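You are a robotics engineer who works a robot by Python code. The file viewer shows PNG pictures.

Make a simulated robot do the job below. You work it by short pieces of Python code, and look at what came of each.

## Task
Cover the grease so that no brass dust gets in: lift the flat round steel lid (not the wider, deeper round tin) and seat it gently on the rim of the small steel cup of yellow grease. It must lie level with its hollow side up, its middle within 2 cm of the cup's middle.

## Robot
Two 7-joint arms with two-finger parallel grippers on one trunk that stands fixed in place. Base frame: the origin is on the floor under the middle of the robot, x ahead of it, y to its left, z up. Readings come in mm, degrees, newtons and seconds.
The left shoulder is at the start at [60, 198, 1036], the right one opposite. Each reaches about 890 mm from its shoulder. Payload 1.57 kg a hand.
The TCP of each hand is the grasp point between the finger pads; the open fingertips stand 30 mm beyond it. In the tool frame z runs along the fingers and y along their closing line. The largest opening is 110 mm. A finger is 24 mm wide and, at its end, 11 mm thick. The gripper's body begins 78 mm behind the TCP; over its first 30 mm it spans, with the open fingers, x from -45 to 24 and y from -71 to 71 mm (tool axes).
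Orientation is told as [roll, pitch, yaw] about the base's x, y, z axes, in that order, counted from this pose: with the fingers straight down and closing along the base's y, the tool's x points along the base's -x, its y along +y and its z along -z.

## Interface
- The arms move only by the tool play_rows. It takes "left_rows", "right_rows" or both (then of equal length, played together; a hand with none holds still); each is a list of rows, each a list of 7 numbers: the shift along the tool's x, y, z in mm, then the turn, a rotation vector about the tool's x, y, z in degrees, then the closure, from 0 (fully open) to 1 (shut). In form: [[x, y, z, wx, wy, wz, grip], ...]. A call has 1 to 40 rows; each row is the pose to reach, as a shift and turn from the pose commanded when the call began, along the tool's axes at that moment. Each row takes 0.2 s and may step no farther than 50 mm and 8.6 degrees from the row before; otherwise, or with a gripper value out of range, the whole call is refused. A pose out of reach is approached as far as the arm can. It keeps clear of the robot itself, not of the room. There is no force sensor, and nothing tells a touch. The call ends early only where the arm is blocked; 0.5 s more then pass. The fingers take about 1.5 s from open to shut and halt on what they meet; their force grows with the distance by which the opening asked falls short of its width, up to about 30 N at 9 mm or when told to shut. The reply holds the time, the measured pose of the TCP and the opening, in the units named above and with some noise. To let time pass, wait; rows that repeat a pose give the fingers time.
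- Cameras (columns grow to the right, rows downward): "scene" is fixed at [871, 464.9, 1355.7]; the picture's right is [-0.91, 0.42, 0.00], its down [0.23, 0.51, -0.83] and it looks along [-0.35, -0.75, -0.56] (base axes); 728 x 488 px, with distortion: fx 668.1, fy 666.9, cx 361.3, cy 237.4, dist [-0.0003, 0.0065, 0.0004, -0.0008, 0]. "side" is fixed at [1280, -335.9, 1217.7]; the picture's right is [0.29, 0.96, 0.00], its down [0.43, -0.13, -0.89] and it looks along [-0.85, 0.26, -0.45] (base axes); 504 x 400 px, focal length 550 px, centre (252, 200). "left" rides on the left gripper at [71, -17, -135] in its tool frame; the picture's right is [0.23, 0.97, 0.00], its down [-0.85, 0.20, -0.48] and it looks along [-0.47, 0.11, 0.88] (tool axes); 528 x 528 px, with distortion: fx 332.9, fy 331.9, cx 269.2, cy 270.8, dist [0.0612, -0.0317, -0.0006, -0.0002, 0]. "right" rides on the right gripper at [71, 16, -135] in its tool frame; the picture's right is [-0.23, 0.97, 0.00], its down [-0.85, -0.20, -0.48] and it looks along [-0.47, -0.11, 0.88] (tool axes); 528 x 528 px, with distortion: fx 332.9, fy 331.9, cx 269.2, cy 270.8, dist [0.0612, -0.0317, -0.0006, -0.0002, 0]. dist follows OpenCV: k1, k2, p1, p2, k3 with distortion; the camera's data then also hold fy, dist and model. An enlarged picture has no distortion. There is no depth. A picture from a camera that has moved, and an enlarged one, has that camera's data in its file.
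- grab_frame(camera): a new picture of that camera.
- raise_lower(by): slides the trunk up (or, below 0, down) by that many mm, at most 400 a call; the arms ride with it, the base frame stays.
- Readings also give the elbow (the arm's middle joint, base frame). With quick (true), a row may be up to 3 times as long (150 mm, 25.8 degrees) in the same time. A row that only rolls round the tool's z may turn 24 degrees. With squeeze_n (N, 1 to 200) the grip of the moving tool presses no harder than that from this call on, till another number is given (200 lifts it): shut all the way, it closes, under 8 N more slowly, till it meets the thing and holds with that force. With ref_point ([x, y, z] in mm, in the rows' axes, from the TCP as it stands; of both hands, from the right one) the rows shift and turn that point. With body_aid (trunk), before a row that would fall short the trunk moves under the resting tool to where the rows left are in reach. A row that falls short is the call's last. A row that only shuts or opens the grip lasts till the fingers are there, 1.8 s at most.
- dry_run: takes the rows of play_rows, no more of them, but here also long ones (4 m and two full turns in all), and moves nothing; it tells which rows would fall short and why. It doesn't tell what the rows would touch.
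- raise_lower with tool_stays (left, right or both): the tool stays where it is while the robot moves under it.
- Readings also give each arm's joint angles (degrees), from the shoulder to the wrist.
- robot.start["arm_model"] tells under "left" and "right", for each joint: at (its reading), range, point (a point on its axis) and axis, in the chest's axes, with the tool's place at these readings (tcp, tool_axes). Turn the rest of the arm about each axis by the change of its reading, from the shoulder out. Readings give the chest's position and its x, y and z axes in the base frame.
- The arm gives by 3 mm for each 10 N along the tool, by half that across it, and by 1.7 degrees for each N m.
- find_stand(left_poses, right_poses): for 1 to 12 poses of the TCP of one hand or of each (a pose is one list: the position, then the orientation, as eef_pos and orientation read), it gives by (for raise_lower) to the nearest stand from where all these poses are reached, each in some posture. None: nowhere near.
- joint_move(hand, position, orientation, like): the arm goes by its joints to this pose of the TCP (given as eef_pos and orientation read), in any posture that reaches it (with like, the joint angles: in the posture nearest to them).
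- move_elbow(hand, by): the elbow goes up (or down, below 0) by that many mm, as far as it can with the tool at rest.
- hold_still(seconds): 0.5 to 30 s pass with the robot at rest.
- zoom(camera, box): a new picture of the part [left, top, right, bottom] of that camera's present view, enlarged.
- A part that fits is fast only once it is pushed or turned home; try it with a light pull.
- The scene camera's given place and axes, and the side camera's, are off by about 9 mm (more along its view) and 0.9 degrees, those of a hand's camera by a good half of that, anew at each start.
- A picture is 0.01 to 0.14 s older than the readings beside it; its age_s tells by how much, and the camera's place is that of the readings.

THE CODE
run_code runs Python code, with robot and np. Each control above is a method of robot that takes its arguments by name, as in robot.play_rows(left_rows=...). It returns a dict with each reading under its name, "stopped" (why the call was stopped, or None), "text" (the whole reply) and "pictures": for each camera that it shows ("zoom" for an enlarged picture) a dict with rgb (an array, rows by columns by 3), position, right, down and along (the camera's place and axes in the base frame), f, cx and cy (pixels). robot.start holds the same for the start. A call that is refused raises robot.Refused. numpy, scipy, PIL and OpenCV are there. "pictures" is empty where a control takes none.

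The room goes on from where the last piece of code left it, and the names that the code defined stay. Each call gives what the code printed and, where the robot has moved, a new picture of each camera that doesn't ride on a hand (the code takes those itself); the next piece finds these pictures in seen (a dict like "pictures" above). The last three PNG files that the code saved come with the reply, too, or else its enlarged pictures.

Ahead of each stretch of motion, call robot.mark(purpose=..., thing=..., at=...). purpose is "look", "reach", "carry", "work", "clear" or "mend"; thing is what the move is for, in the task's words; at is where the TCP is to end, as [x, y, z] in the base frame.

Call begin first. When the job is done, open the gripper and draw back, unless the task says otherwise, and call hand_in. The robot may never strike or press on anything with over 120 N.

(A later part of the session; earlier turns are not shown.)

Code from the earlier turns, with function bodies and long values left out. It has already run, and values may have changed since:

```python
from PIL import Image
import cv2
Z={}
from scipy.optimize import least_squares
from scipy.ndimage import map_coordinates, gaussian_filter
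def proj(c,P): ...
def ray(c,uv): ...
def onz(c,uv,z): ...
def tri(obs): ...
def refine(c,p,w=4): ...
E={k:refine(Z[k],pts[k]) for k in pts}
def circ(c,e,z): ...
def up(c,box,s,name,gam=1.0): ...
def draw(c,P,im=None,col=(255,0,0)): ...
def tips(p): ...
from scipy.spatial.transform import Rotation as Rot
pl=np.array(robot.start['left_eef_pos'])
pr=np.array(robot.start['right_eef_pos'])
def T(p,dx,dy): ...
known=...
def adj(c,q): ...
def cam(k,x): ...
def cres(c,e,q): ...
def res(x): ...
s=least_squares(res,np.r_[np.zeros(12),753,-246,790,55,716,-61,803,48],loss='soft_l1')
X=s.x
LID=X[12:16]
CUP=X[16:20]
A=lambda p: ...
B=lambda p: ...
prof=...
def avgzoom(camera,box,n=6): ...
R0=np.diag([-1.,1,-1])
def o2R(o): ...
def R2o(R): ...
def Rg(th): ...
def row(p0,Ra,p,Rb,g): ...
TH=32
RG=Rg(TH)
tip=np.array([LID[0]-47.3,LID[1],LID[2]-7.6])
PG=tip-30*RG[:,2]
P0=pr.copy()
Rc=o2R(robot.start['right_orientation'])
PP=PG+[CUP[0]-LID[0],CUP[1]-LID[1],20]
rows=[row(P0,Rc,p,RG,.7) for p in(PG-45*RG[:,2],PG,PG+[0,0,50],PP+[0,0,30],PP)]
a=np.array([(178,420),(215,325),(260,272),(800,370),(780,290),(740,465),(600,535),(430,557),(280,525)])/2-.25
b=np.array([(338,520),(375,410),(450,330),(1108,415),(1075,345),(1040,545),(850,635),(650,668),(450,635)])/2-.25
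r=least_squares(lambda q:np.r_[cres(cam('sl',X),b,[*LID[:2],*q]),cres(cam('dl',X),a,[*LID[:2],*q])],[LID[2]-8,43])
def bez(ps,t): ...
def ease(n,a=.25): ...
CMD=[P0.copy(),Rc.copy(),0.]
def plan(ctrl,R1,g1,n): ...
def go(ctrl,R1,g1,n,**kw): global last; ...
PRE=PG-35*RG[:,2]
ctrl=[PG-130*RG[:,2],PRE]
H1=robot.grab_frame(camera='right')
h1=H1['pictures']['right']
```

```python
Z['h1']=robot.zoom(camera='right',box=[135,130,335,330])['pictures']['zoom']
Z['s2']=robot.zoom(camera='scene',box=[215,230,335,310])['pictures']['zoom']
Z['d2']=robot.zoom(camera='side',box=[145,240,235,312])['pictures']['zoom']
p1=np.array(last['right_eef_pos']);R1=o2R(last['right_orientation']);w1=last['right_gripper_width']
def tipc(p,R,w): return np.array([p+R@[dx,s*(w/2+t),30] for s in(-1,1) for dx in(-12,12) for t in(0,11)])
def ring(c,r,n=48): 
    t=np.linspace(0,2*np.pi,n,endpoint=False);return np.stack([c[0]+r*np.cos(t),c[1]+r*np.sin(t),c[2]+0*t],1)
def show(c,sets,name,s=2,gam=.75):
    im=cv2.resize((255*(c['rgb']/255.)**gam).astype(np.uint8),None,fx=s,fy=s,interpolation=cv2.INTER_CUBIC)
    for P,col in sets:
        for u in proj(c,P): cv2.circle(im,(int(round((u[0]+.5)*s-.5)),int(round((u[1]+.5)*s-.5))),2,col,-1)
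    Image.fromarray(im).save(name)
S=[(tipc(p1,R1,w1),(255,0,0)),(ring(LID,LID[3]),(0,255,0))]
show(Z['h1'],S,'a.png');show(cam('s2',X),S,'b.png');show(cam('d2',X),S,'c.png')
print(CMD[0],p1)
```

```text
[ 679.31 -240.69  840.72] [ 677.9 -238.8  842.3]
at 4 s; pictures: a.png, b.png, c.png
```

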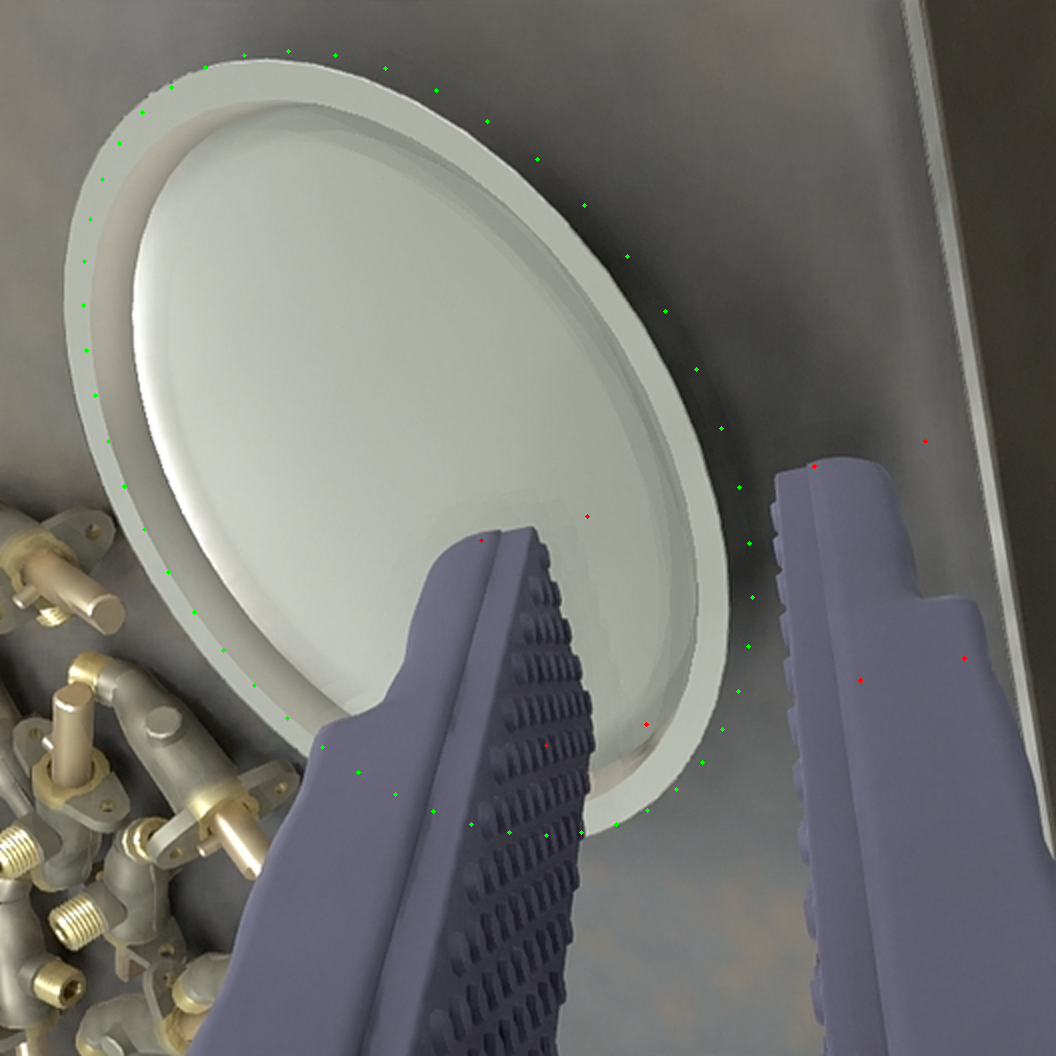

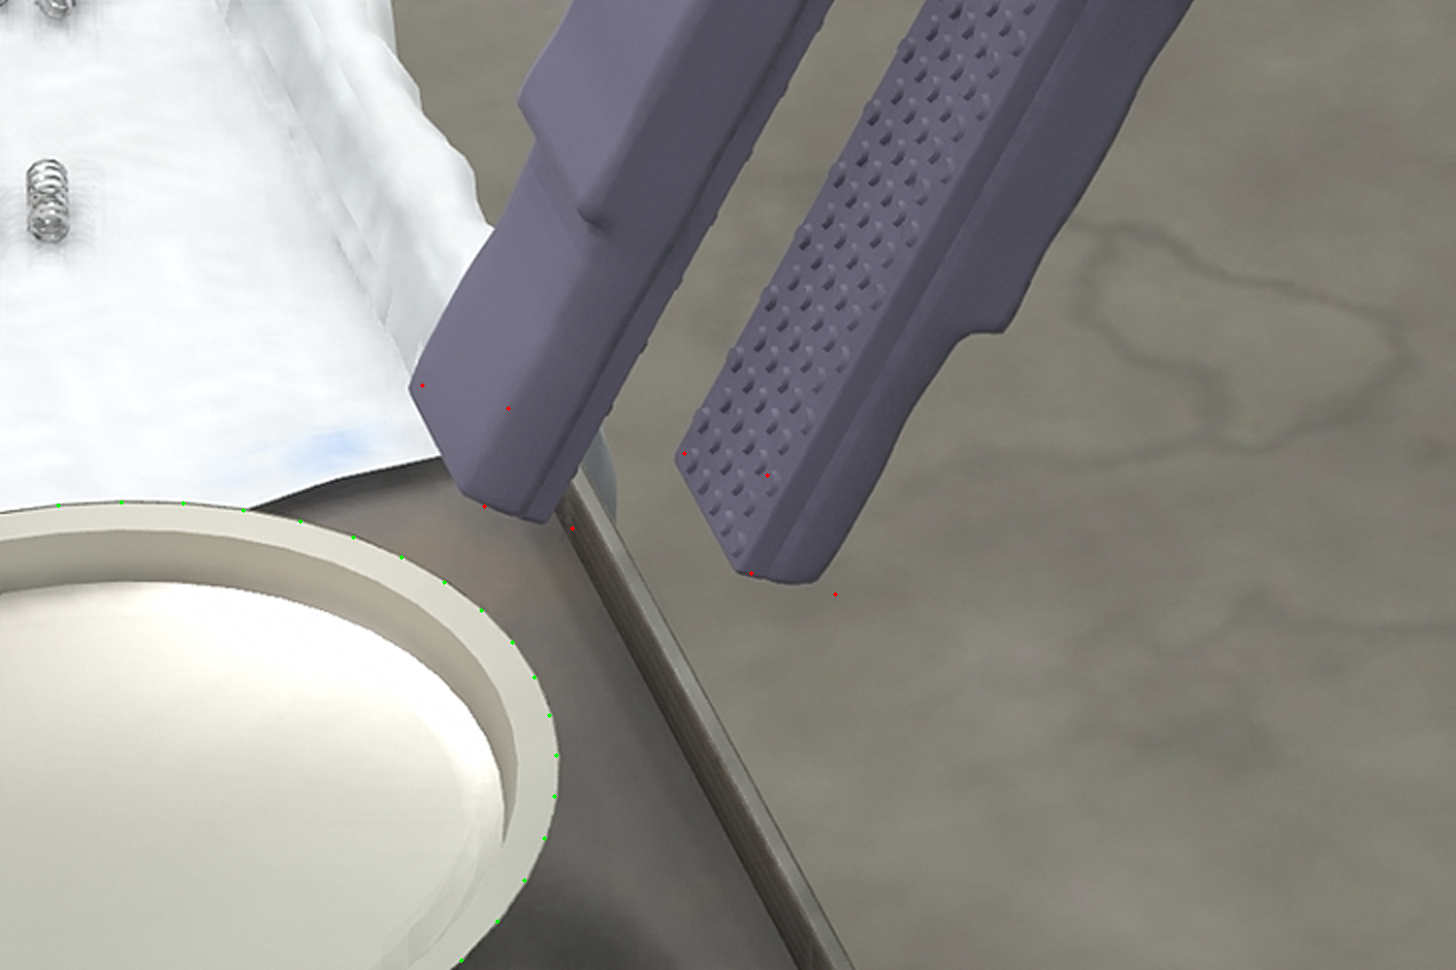

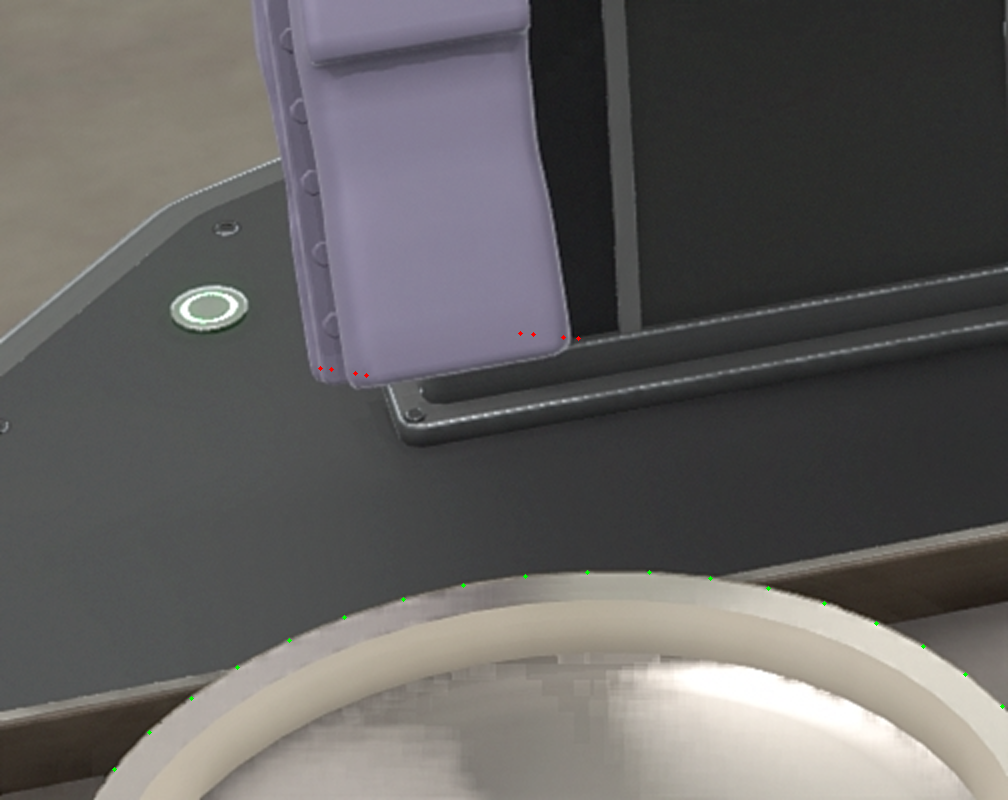

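```python
hp=np.array([(65,290),(85,170),(150,90),(270,59),(400,92),(520,180),(630,305),(700,450),(729,600),(705,740),(620,822),(290,735),(200,640),(110,490)])/2-.25
def refine2(c,p,w=3,n=120,keep=None):
    e=refine(c,p,w)
    return e
eh=refine(Z['h1'],hp,3)
eh=eh[~((eh[:,1]>345)&(eh[:,0]>130)&(eh[:,0]<305))]
def F(dx,s,t): return p1+R1@[dx,s*(w1/2+t),30]
obs=[('s2',F(-12,-1,.8),(544,523)),('s2',F(12,1,.8),(675,460)),('s2',F(-12,1,.8),(740,572)),('d2',F(12,-1,1),(349,386)),('d2',F(12,1,3),(314,380)),('d2',F(-12,-1,8),(570,348)),
('h1',F(12,-1,.8),(532,527)),('h1',F(12,1,.8),(776,474))]
def res2(q):
    r=[q[3:6]/3,q[6:9]/.35]
    hc=adj(Z['h1'],np.r_[q[:3]+q[3:6],q[6:9]])
    for k,P,uv in obs:
        c=hc if k=='h1' else cam(k,X);P=P+q[:3]
        r.append((proj(c,P)[0]-(np.array(uv)/2-.25))*np.linalg.norm(P-c['position'])/c['f']/.5)
    r.append(cres(hc,eh,LID)/1.0)
    return np.concatenate(r)
s=least_squares(res2,np.zeros(9),loss='soft_l1');print(s.x);print(s.fun[6:22]*.5,np.std(s.fun[22:]))
Q=s.x;print('true tcp',p1+Q[:3],'cmd',CMD[0])
hc=adj(Z['h1'],np.r_[Q[:3]+Q[3:6],Q[6:9]])
wb=np.array([(133,310),(150,205),(200,135),(150,420),(200,550),(280,660),(340,705)])/2-.25
fi=np.array([(92,300),(130,175),(200,118),(290,101),(450,160),(600,320),(680,500),(697,620),(660,745),(130,480),(230,635)])/2-.25
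for n,e in(('wall bottom',wb),('flange in',fi)):
    r=least_squares(lambda q:cres(hc,e,[*LID[:2],*q]),[LID[2]-3,48]);print(n,r.x-[LID[2],0],r.fun)
```

```text
[ 1.87 -0.98  0.03 -3.84 -0.11 -2.5  -0.07 -0.14  0.34]
[ 0.26  0.29 -0.38 -0.7  -0.24  0.15  0.13 -0.28  1.05 -0.12 -0.15 -0.02
  0.3  -0.36  0.01 -0.24] 0.09505325058525105
true tcp [ 679.77 -239.78  842.33] cmd [ 679.31 -240.69  840.72]
wall bottom [-6.49 48.74] [-0.41  0.11  0.25 -0.82  0.42  1.09 -0.64]
flange in [-1.28 49.71] [ 1.11  0.67  0.2   0.26  0.14 -0.75 -0.82  0.04  0.76  0.27 -1.88]
at 4 s; pictures: none, as the robot has not moved
```

```python
OFF=p1+Q[:3]-CMD[0]   # true - commanded
tip=np.array([LID[0]-47.5,LID[1],LID[2]-7.2]);PG=tip-30*RG[:,2]
robot.mark(purpose='reach',thing='flat round steel lid',at=(PG-OFF).tolist())
go([PG-OFF],RG,.85,6)
def looks(sb,db,hb=[135,130,335,330],t='x'):
    Z['h'+t]=robot.zoom(camera='right',box=hb)['pictures']['zoom']
    Z['s'+t]=robot.zoom(camera='scene',box=sb)['pictures']['zoom']
    Z['d'+t]=robot.zoom(camera='side',box=db)['pictures']['zoom']
looks([170,255,292,336],[140,270,250,360],[110,130,350,370],'3')
S=[(tipc(PG,RG,last['right_gripper_width']),(255,0,0)),(ring(LID,LID[3]),(0,255,0))]
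show(Z['h3'],[],'a.png');show(cam('s3',X),S,'b.png');show(cam('d3',X),S,'c.png');print(PG,CMD[0])
```

```text
time_s: 6.5
left_eef_pos: [522.7, 104.3, 1054.0]
left_orientation: [0.0, 0.0, 0.0]
left_gripper_width: 110.1
left_joint angles: [-46.6, 28.2, -36.2, 80.3, -3.4, 80.9, 13.8]
left_elbow: [193.3, 186.2, 1315.1]
right_eef_pos: [697.3, -239.5, 811.1]
right_orientation: [-32.1, 0.0, 89.8]
right_gripper_width: 17.0
right_joint angles: [2.6, 43.4, -3.3, 89.5, -45.4, 17.4, -59.8]
right_elbow: [296.7, -278.1, 1216.3]
right joints allow a turn about the tool's z of: [320.0, -130.0]
trunk travel left (down, up): [-484.0, 106.0]
chest position: [2.2, -0.5, 1035.0]
chest axes: [[1.0, 0.0, -0.0021], [0.0, 1.0, 0.0004], [0.0021, -0.0004, 1.0]]
[ 697.66 -240.69  811.44] [ 697.19 -241.61  809.82]
at 6 s; pictures: scene, side, a.png, b.png, c.png
```

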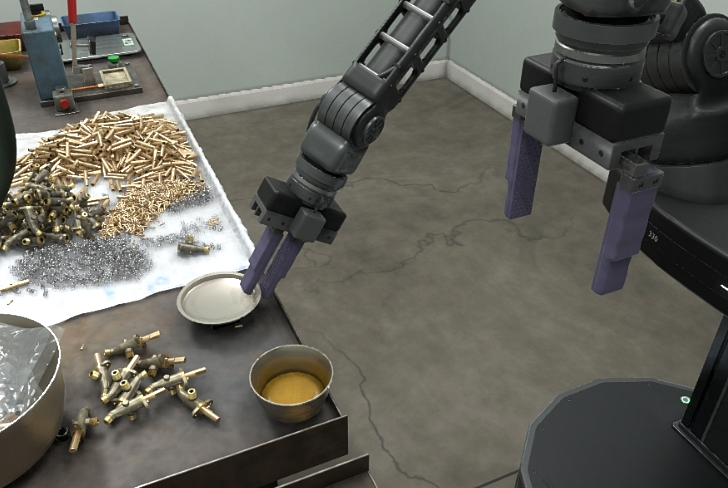

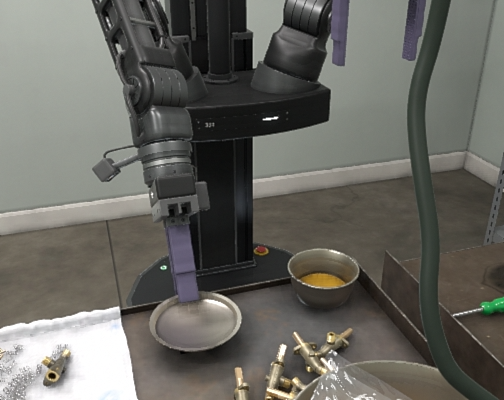

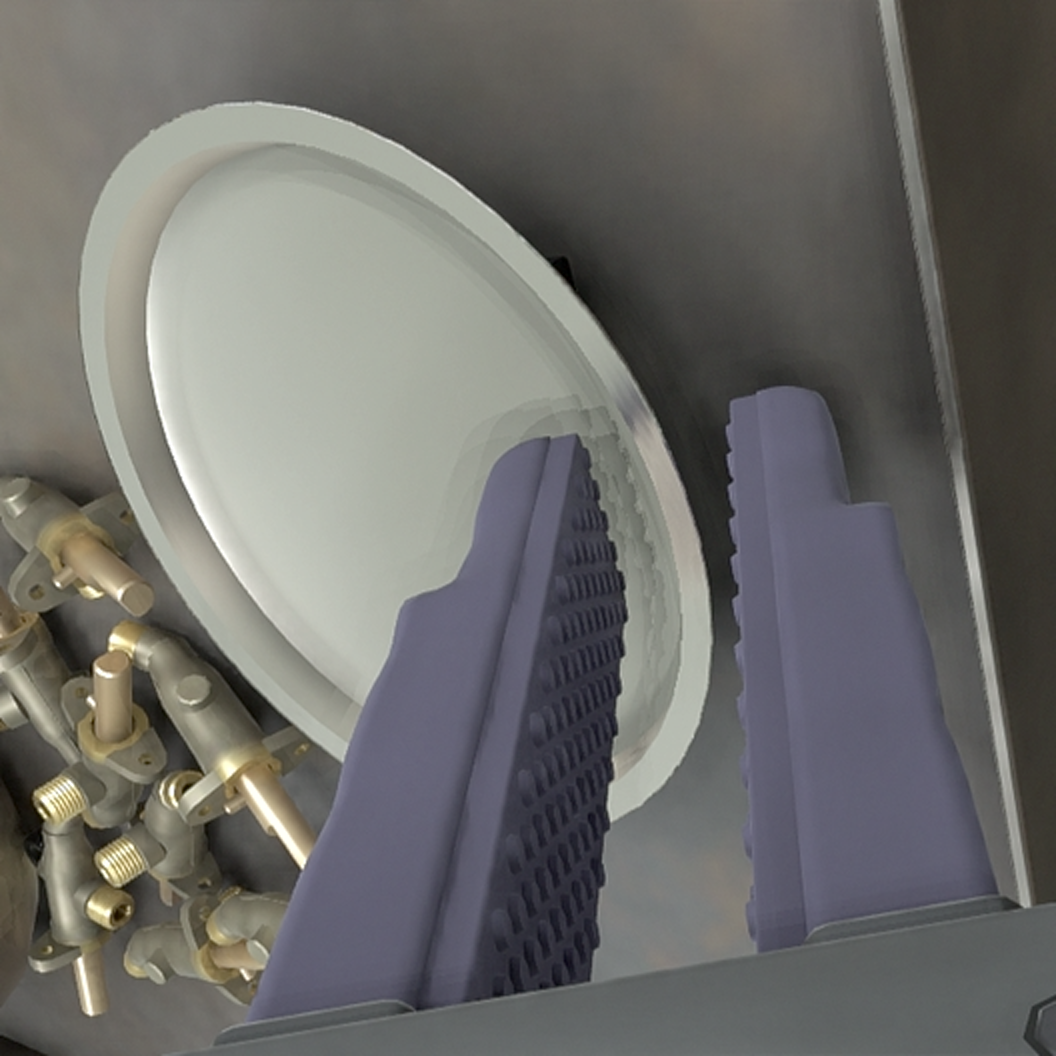

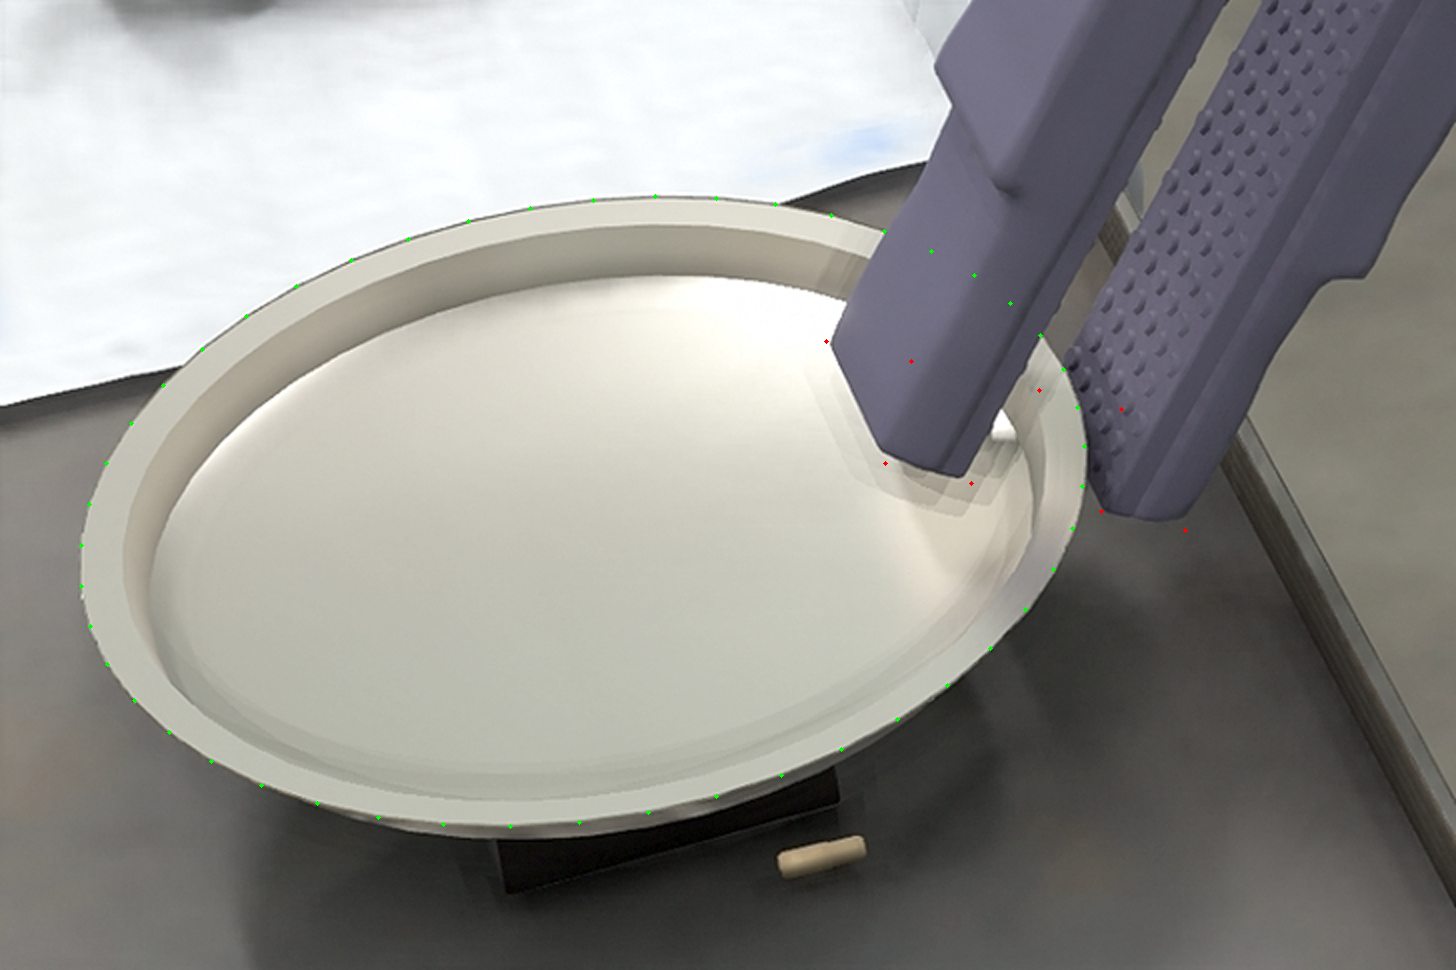

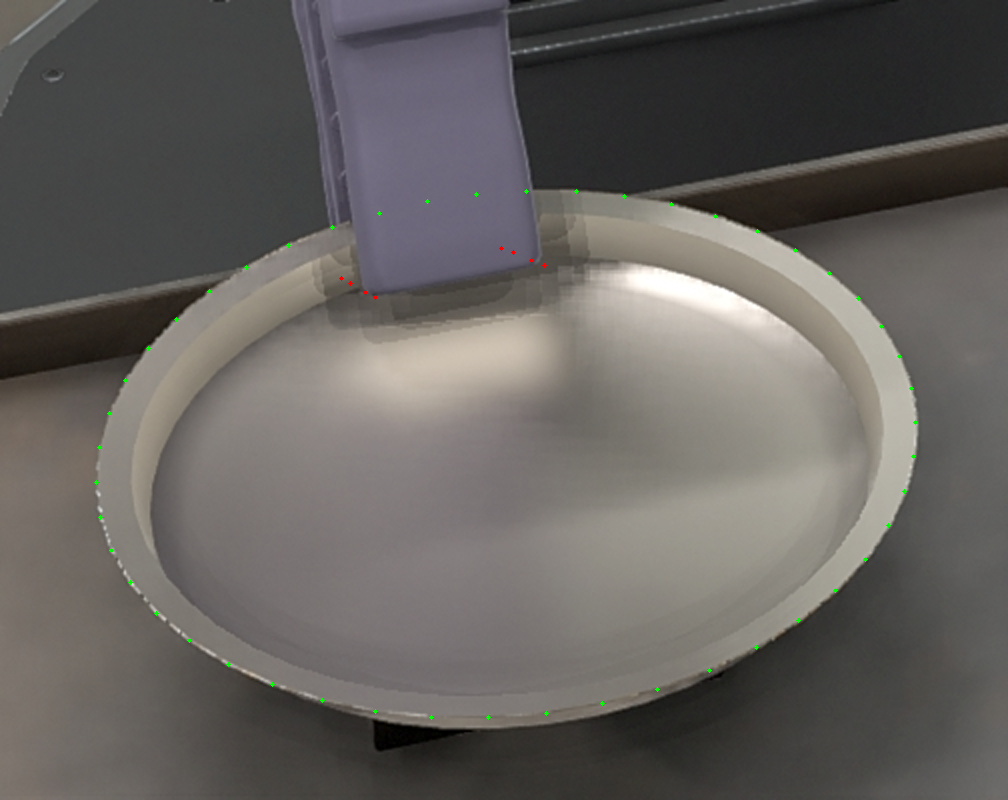

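```python
go([CMD[0].copy()],RG,1.0,4)
looks([170,255,292,336],[140,270,250,360],[110,130,350,370],'4')
S=[(ring(LID,LID[3]),(0,255,0))]
show(Z['h4'],[],'a.png');show(cam('s4',X),S,'b.png');show(cam('d4',X),S,'c.png')
print(robot.grab_frame(camera='right').get('right_gripper_width'))
```

```text
time_s: 9.2
left_eef_pos: [522.6, 104.3, 1054.0]
left_orientation: [0.0, 0.0, 0.0]
left_gripper_width: 110.1
left_joint angles: [-46.6, 28.2, -36.2, 80.3, -3.4, 80.9, 13.8]
left_elbow: [189.7, 182.6, 1313.0]
right_eef_pos: [696.5, -240.7, 813.2]
right_orientation: [-32.3, -0.2, 89.9]
right_gripper_width: 4.8
right_joint angles: [2.9, 43.3, -3.1, 89.6, -45.3, 17.2, -60.0]
right_elbow: [295.1, -278.7, 1217.9]
right joints allow a turn about the tool's z of: [320.0, -130.0]
trunk travel left (down, up): [-484.0, 106.0]
chest position: [2.0, -0.4, 1035.0]
chest axes: [[1.0, 0.0, -0.0019], [0.0, 1.0, 0.0003], [0.0019, -0.0003, 1.0]]
None
at 9 s; pictures: scene, side, a.png, b.png, c.png
```

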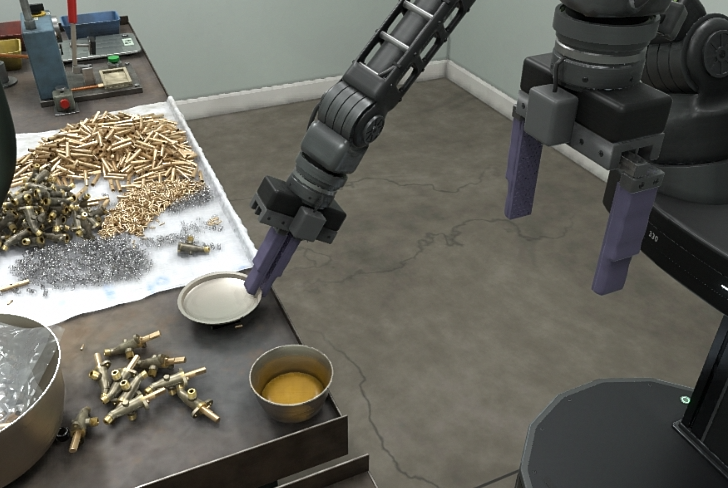

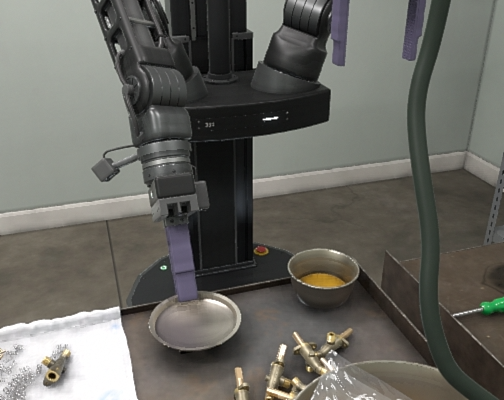

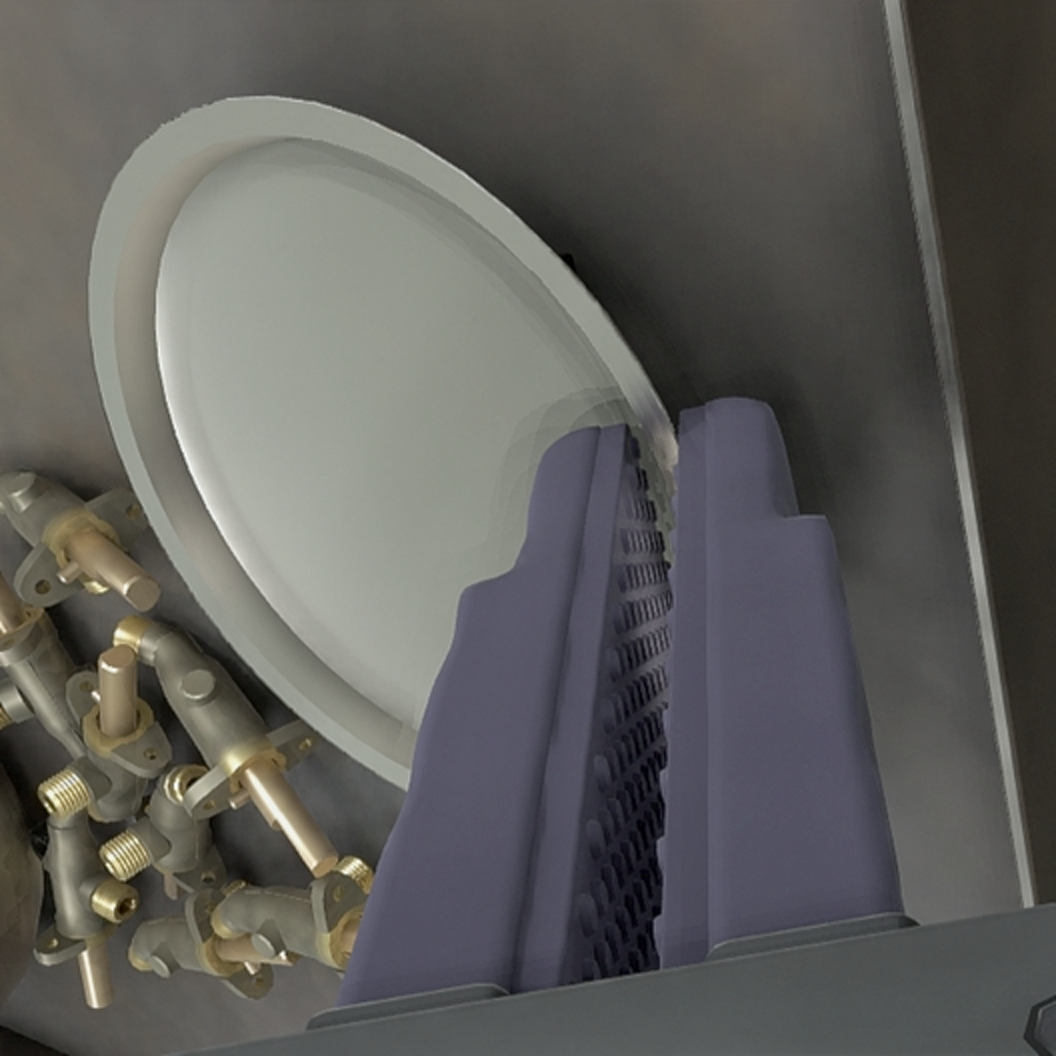

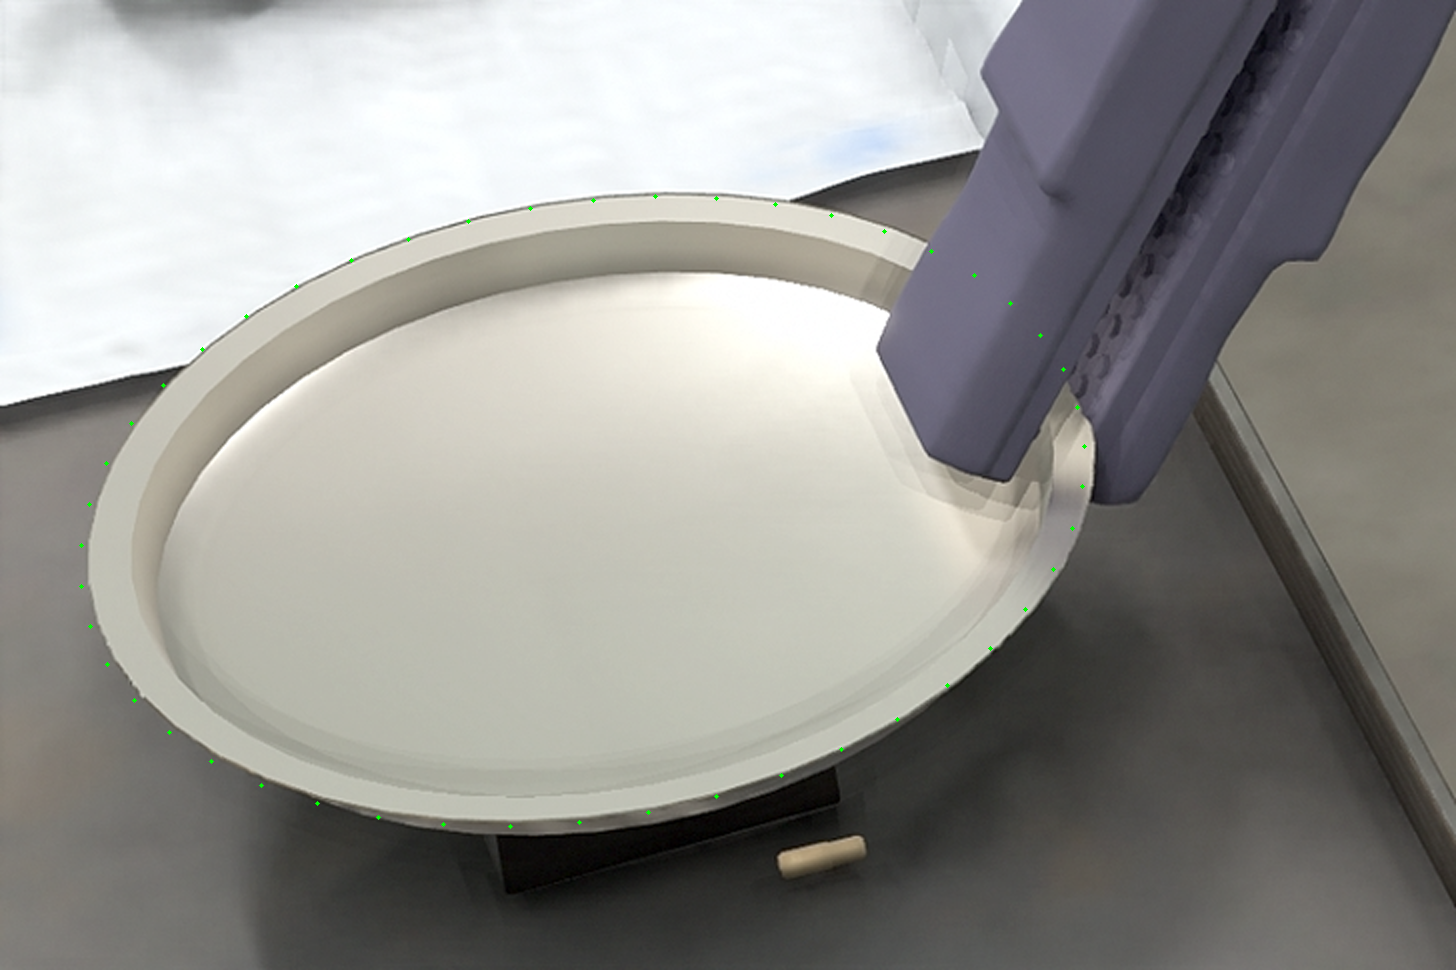

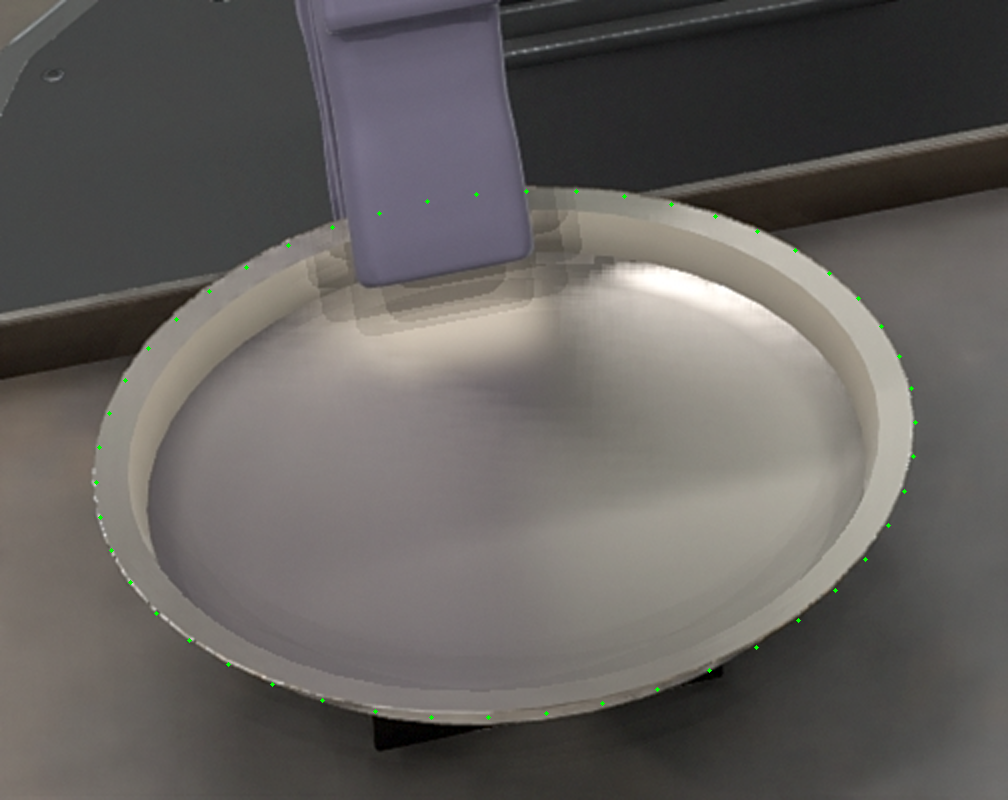

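```python
PL=CMD[0]+[-2,6,45]
robot.mark(purpose='carry',thing='flat round steel lid',at=PL.tolist())
go([CMD[0]+[0,0,25],PL],RG,1.0,7)
looks([160,235,295,335],[135,245,260,355],[110,130,350,370],'5')
S=[(ring(LID[:3]+[-2,6,45],LID[3]),(0,255,0))]
show(Z['h5'],[],'a.png');show(cam('s5',X),S,'b.png');show(cam('d5',X),S,'c.png')
```

```text
time_s: 11.1
left_eef_pos: [522.8, 104.2, 1054.0]
left_orientation: [0.0, 0.0, 0.0]
left_gripper_width: 110.1
left_joint angles: [-46.6, 28.2, -36.2, 80.3, -3.4, 80.9, 13.8]
left_elbow: [192.2, 182.8, 1316.3]
right_eef_pos: [694.5, -233.7, 856.4]
right_orientation: [-31.9, -0.1, 89.8]
right_gripper_width: 4.1
right_joint angles: [2.9, 38.6, 0.2, 89.9, -43.2, 23.0, -62.3]
right_elbow: [280.5, -283.6, 1237.5]
right joints allow a turn about the tool's z of: [310.0, -120.0]
trunk travel left (down, up): [-484.0, 106.0]
chest position: [2.2, -0.5, 1035.0]
chest axes: [[1.0, 0.0, -0.0021], [0.0, 1.0, 0.0004], [0.0021, -0.0004, 1.0]]
at 11 s; pictures: scene, side, a.png, b.png, c.png
```

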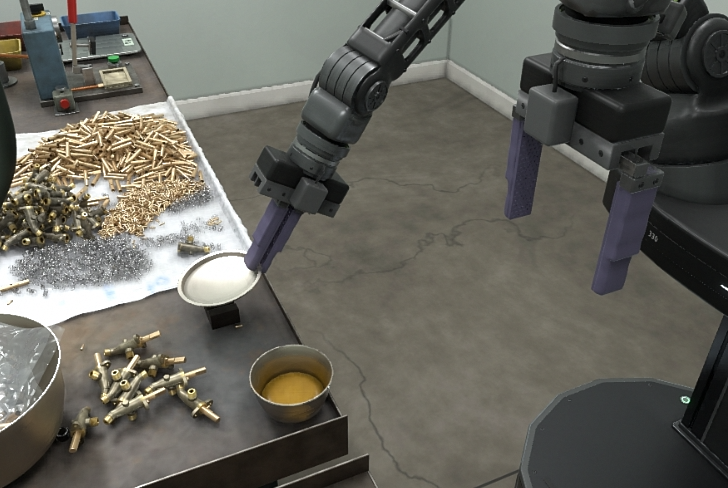

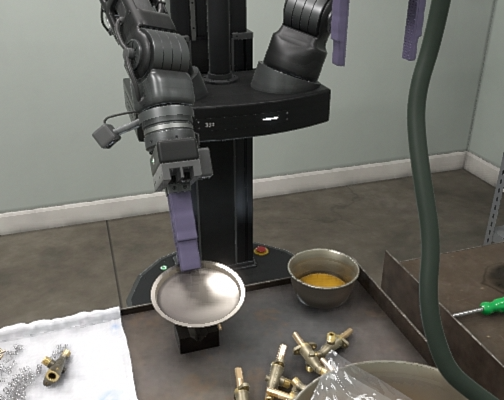

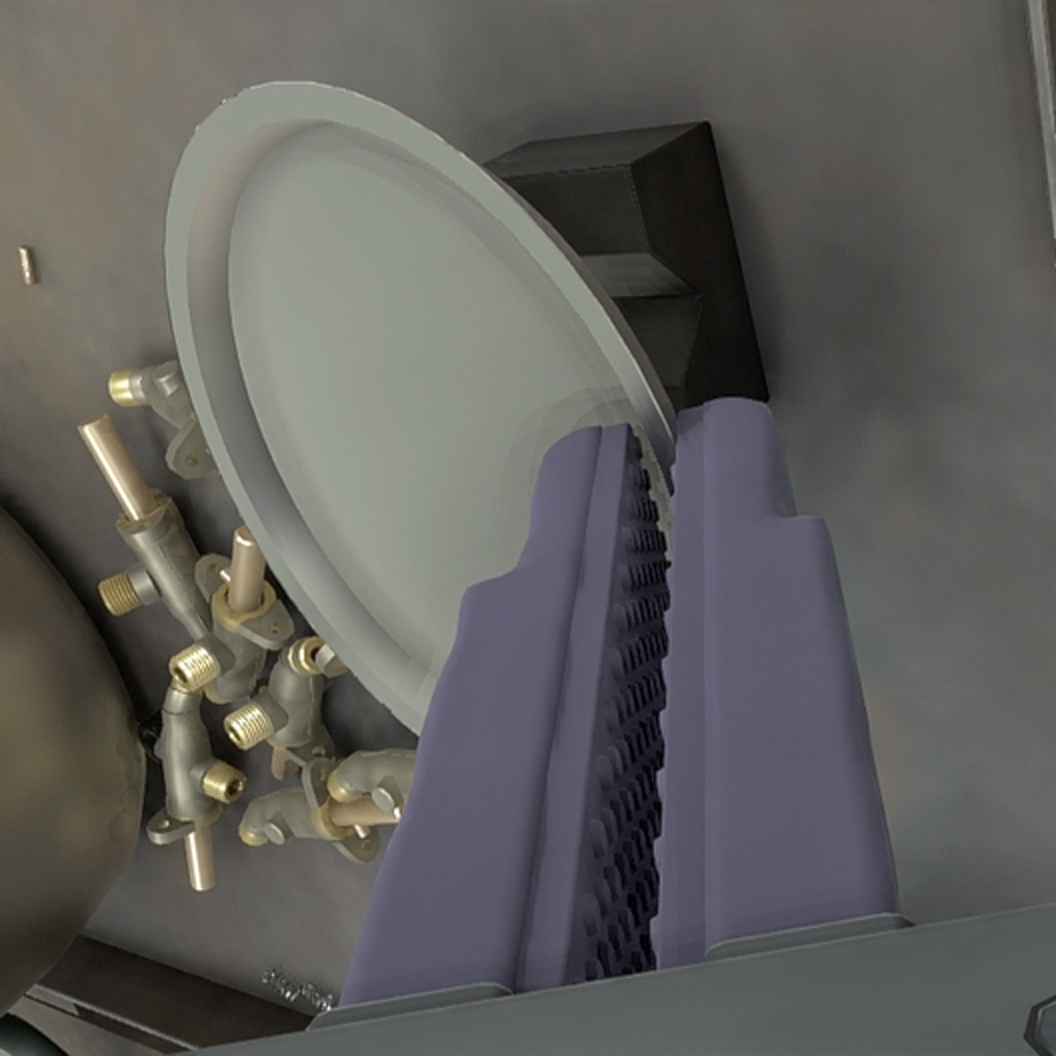

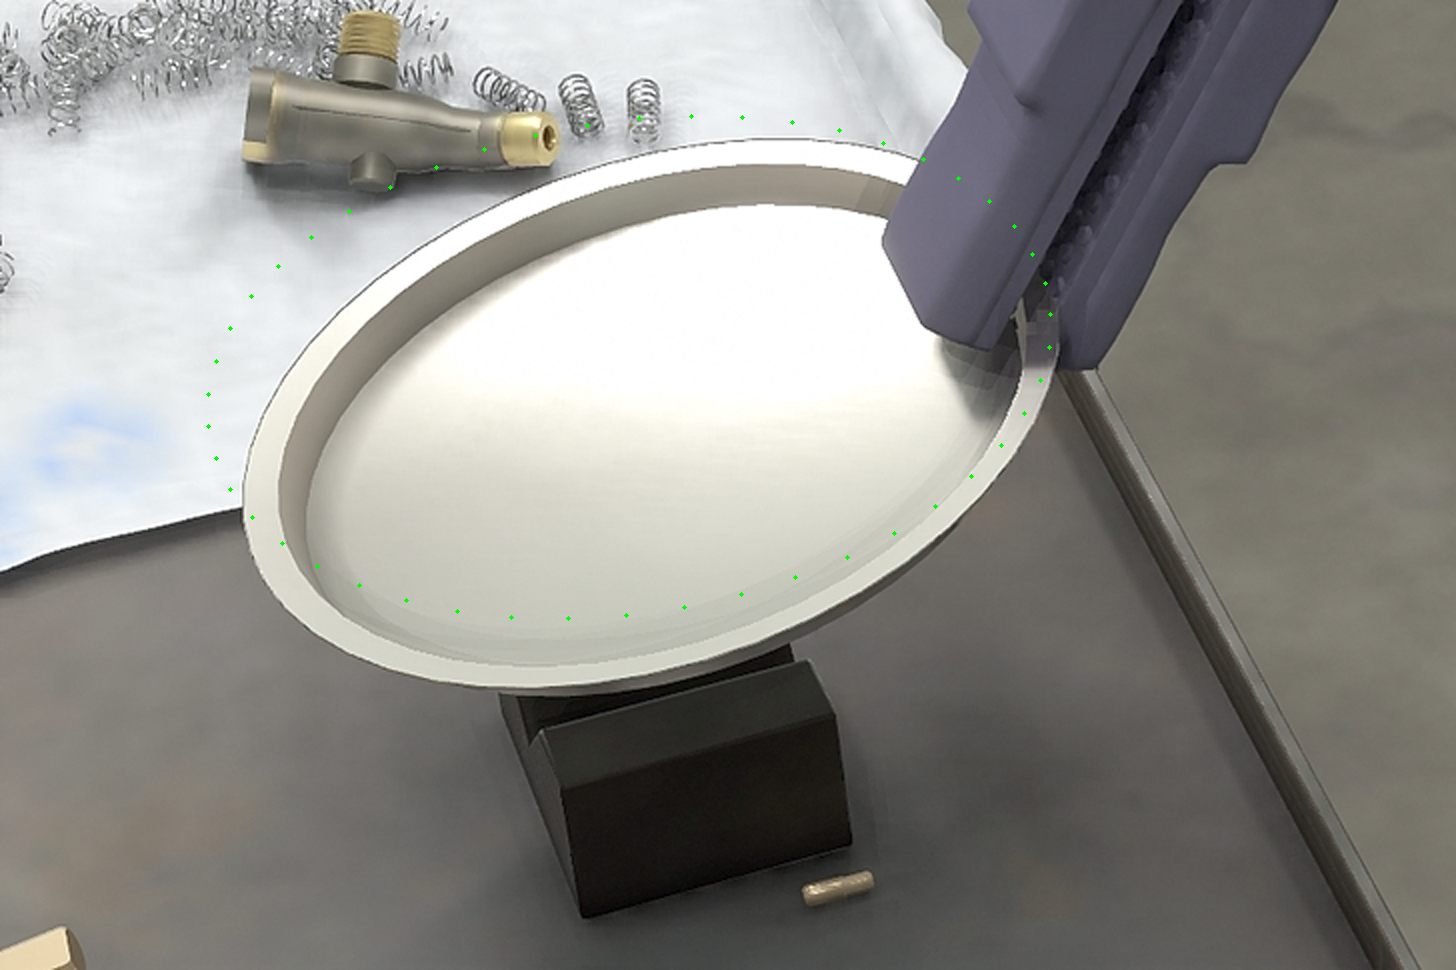

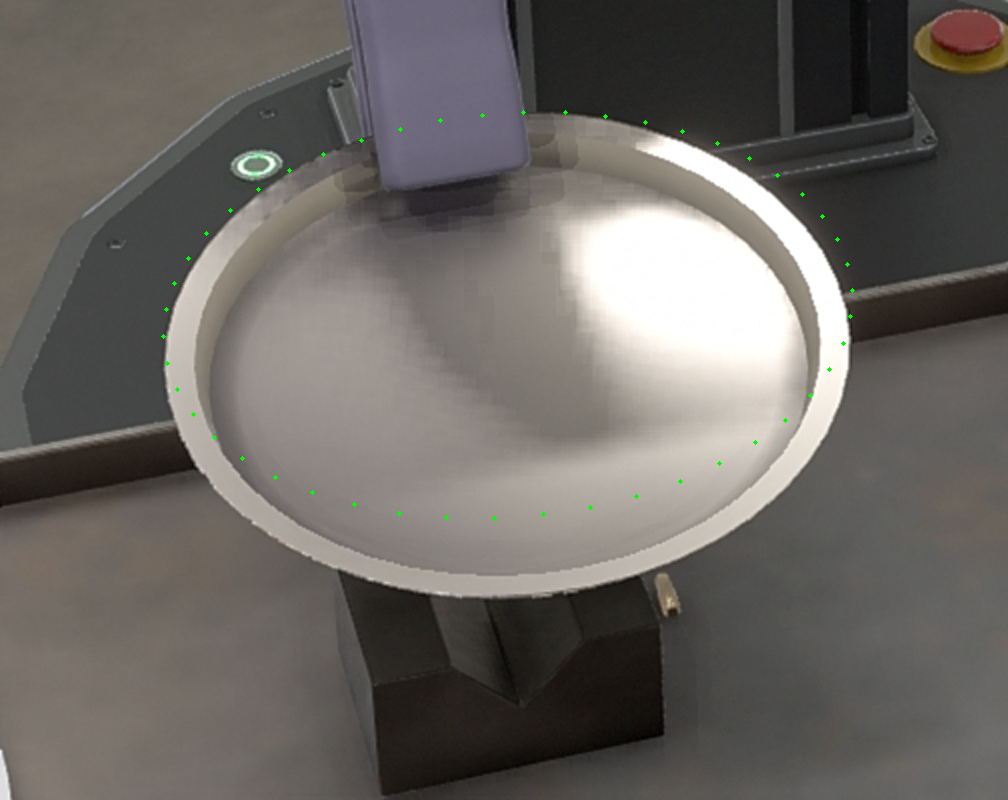

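```python
def nrm(q): 
    n=np.array([np.tan(np.radians(q[3])),np.tan(np.radians(q[4])),1]);return n/np.linalg.norm(n)
def cres3(c,e,q,r):
    n=nrm(q);d=ray(c,e);t=((q[:3]-c['position'])@n)/(d@n);P=c['position']+d*t[:,None]
    return np.linalg.norm(P-q[:3],axis=1)-r
def ring3(q,r,m=72):
    n=nrm(q);a=np.cross([0,1,0],n);a/=np.linalg.norm(a);b=np.cross(n,a);t=np.linspace(0,2*np.pi,m,endpoint=False)
    return q[:3]+r*(np.cos(t)[:,None]*a+np.sin(t)[:,None]*b)
def edges(c,q,r,w=3):
    P=proj(c,ring3(q,r,120));Tn=np.roll(P,-1,0)-np.roll(P,1,0);N=np.stack([Tn[:,1],-Tn[:,0]],1);N/=np.linalg.norm(N,axis=1,keepdims=True)
    g=gaussian_filter(c['rgb'].astype(float),(.8,.8,0));s=np.arange(-w,w+.01,.25);o=[]
    for p,n in zip(P,N):
        xy=p+s[:,None]*n
        v=np.stack([map_coordinates(g[...,k],[xy[:,1],xy[:,0]],order=1) for k in range(3)],1)
        gr=np.linalg.norm(np.gradient(v,axis=0),axis=1);i=gr.argmax()
        if 0<i<len(s)-1 and gr[i]>1.5:o.append(xy[i])
    return np.array(o)
def fitlid(ce,q0,it=2):
    q=least_squares(lambda q:np.concatenate([cres3(c,e,q,LID[3]) for c,e in ce]),q0).x
    for _ in range(it):
        ce=[(c,edges(c,q,LID[3])) for c,e in ce]
        s=least_squares(lambda q:np.concatenate([cres3(c,e,q,LID[3]) for c,e in ce]),q,loss='soft_l1',f_scale=.2);q=s.x
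    print('fit',q,'mad',np.median(abs(s.fun)).round(2));return q
es=np.array([(243,510),(290,365),(420,250),(600,168),(780,138),(900,153),(1058,345),(1010,465),(880,578),(700,663),(520,688),(360,660),(275,598)])/2-.25
ed=np.array([(166,360),(200,255),(300,168),(560,113),(700,145),(810,230),(850,340),(810,455),(680,560),(520,597),(350,572),(220,485)])/2-.25
q5=fitlid([(cam('s5',X),es),(cam('d5',X),ed)],np.r_[LID[:3]+[-2,6,35],10,0])
print(CMD[0]+OFF)
```

```text
fit [ 757.46 -234.9   829.69    8.52   -0.28] mad 0.09
[ 695.66 -234.69  856.44]
at 11 s; pictures: none, as the robot has not moved
```

```python
h=lambda u:np.array(u)/2-.25
bt=tri([(cam('s5',X),h((565,787))),(cam('d5',X),h((660,625)))]);bb=tri([(cam('s5',X),h((583,917))),(cam('d5',X),h((663,733)))]);print(bt,bb)
rel=RG.T@(q5[:3]-(CMD[0]+OFF))
RP=Rg(TH+q5[3])
goal=np.array([CUP[0]-1.5,CUP[1],CUP[2]+8.0])
PP=goal-RP@rel-OFF;HOV=PP+[0,0,14];print(PP)
ctrl=[CMD[0]+[-8,45,12],HOV+[0,-25,28],HOV]
print(robot.dry_run(right_rows=plan(ctrl,RP,1.,14))['text'])
robot.mark(purpose='carry',thing='flat round steel lid',at=PP.tolist())
go(ctrl,RP,1.,14)
looks([225,310,375,430],[270,210,385,312],[110,130,350,370],'6')
q6=np.r_[goal+[0,0,14],0,0]
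S=[(ring3(q6,LID[3]),(0,255,0)),(ring(CUP,CUP[3]),(255,0,0))]
show(Z['h6'],[],'a.png');show(cam('s6',X),S,'b.png');show(cam('d6',X),S,'c.png')
```

```text
(array([ 779.47, -216.95,  783.72]), [array([-0.4,  1. ]), array([-0.4, -0.4])]) (array([ 779.74, -217.04,  760.84]), [array([ 0.1, -0. ]), array([0.2, 0.3])])
[655.89 -58.49 828.35]
every row is in reach
time_s: 14.2
left_eef_pos: [523.7, 105.8, 1054.4]
left_orientation: [0.0, 0.0, 0.0]
left_gripper_width: 110.1
left_joint angles: [-46.6, 28.3, -36.2, 80.3, -3.4, 80.9, 13.8]
left_elbow: [192.9, 182.6, 1315.6]
right_eef_pos: [656.7, -57.9, 844.3]
right_orientation: [-40.5, -0.1, 89.9]
right_gripper_width: 4.1
right_joint angles: [-47.2, 50.7, -38.6, 102.7, -60.4, 4.5, -9.5]
right_elbow: [253.2, -98.1, 1256.9]
right joints allow a turn about the tool's z of: [310.0, -180.0]
trunk travel left (down, up): [-484.0, 106.0]
chest position: [1.7, 0.6, 1035.2]
chest axes: [[1.0, 0.0, -0.002], [0.0, 1.0, -0.0002], [0.002, 0.0002, 1.0]]
at 14 s; pictures: scene, side, a.png, b.png, c.png
```

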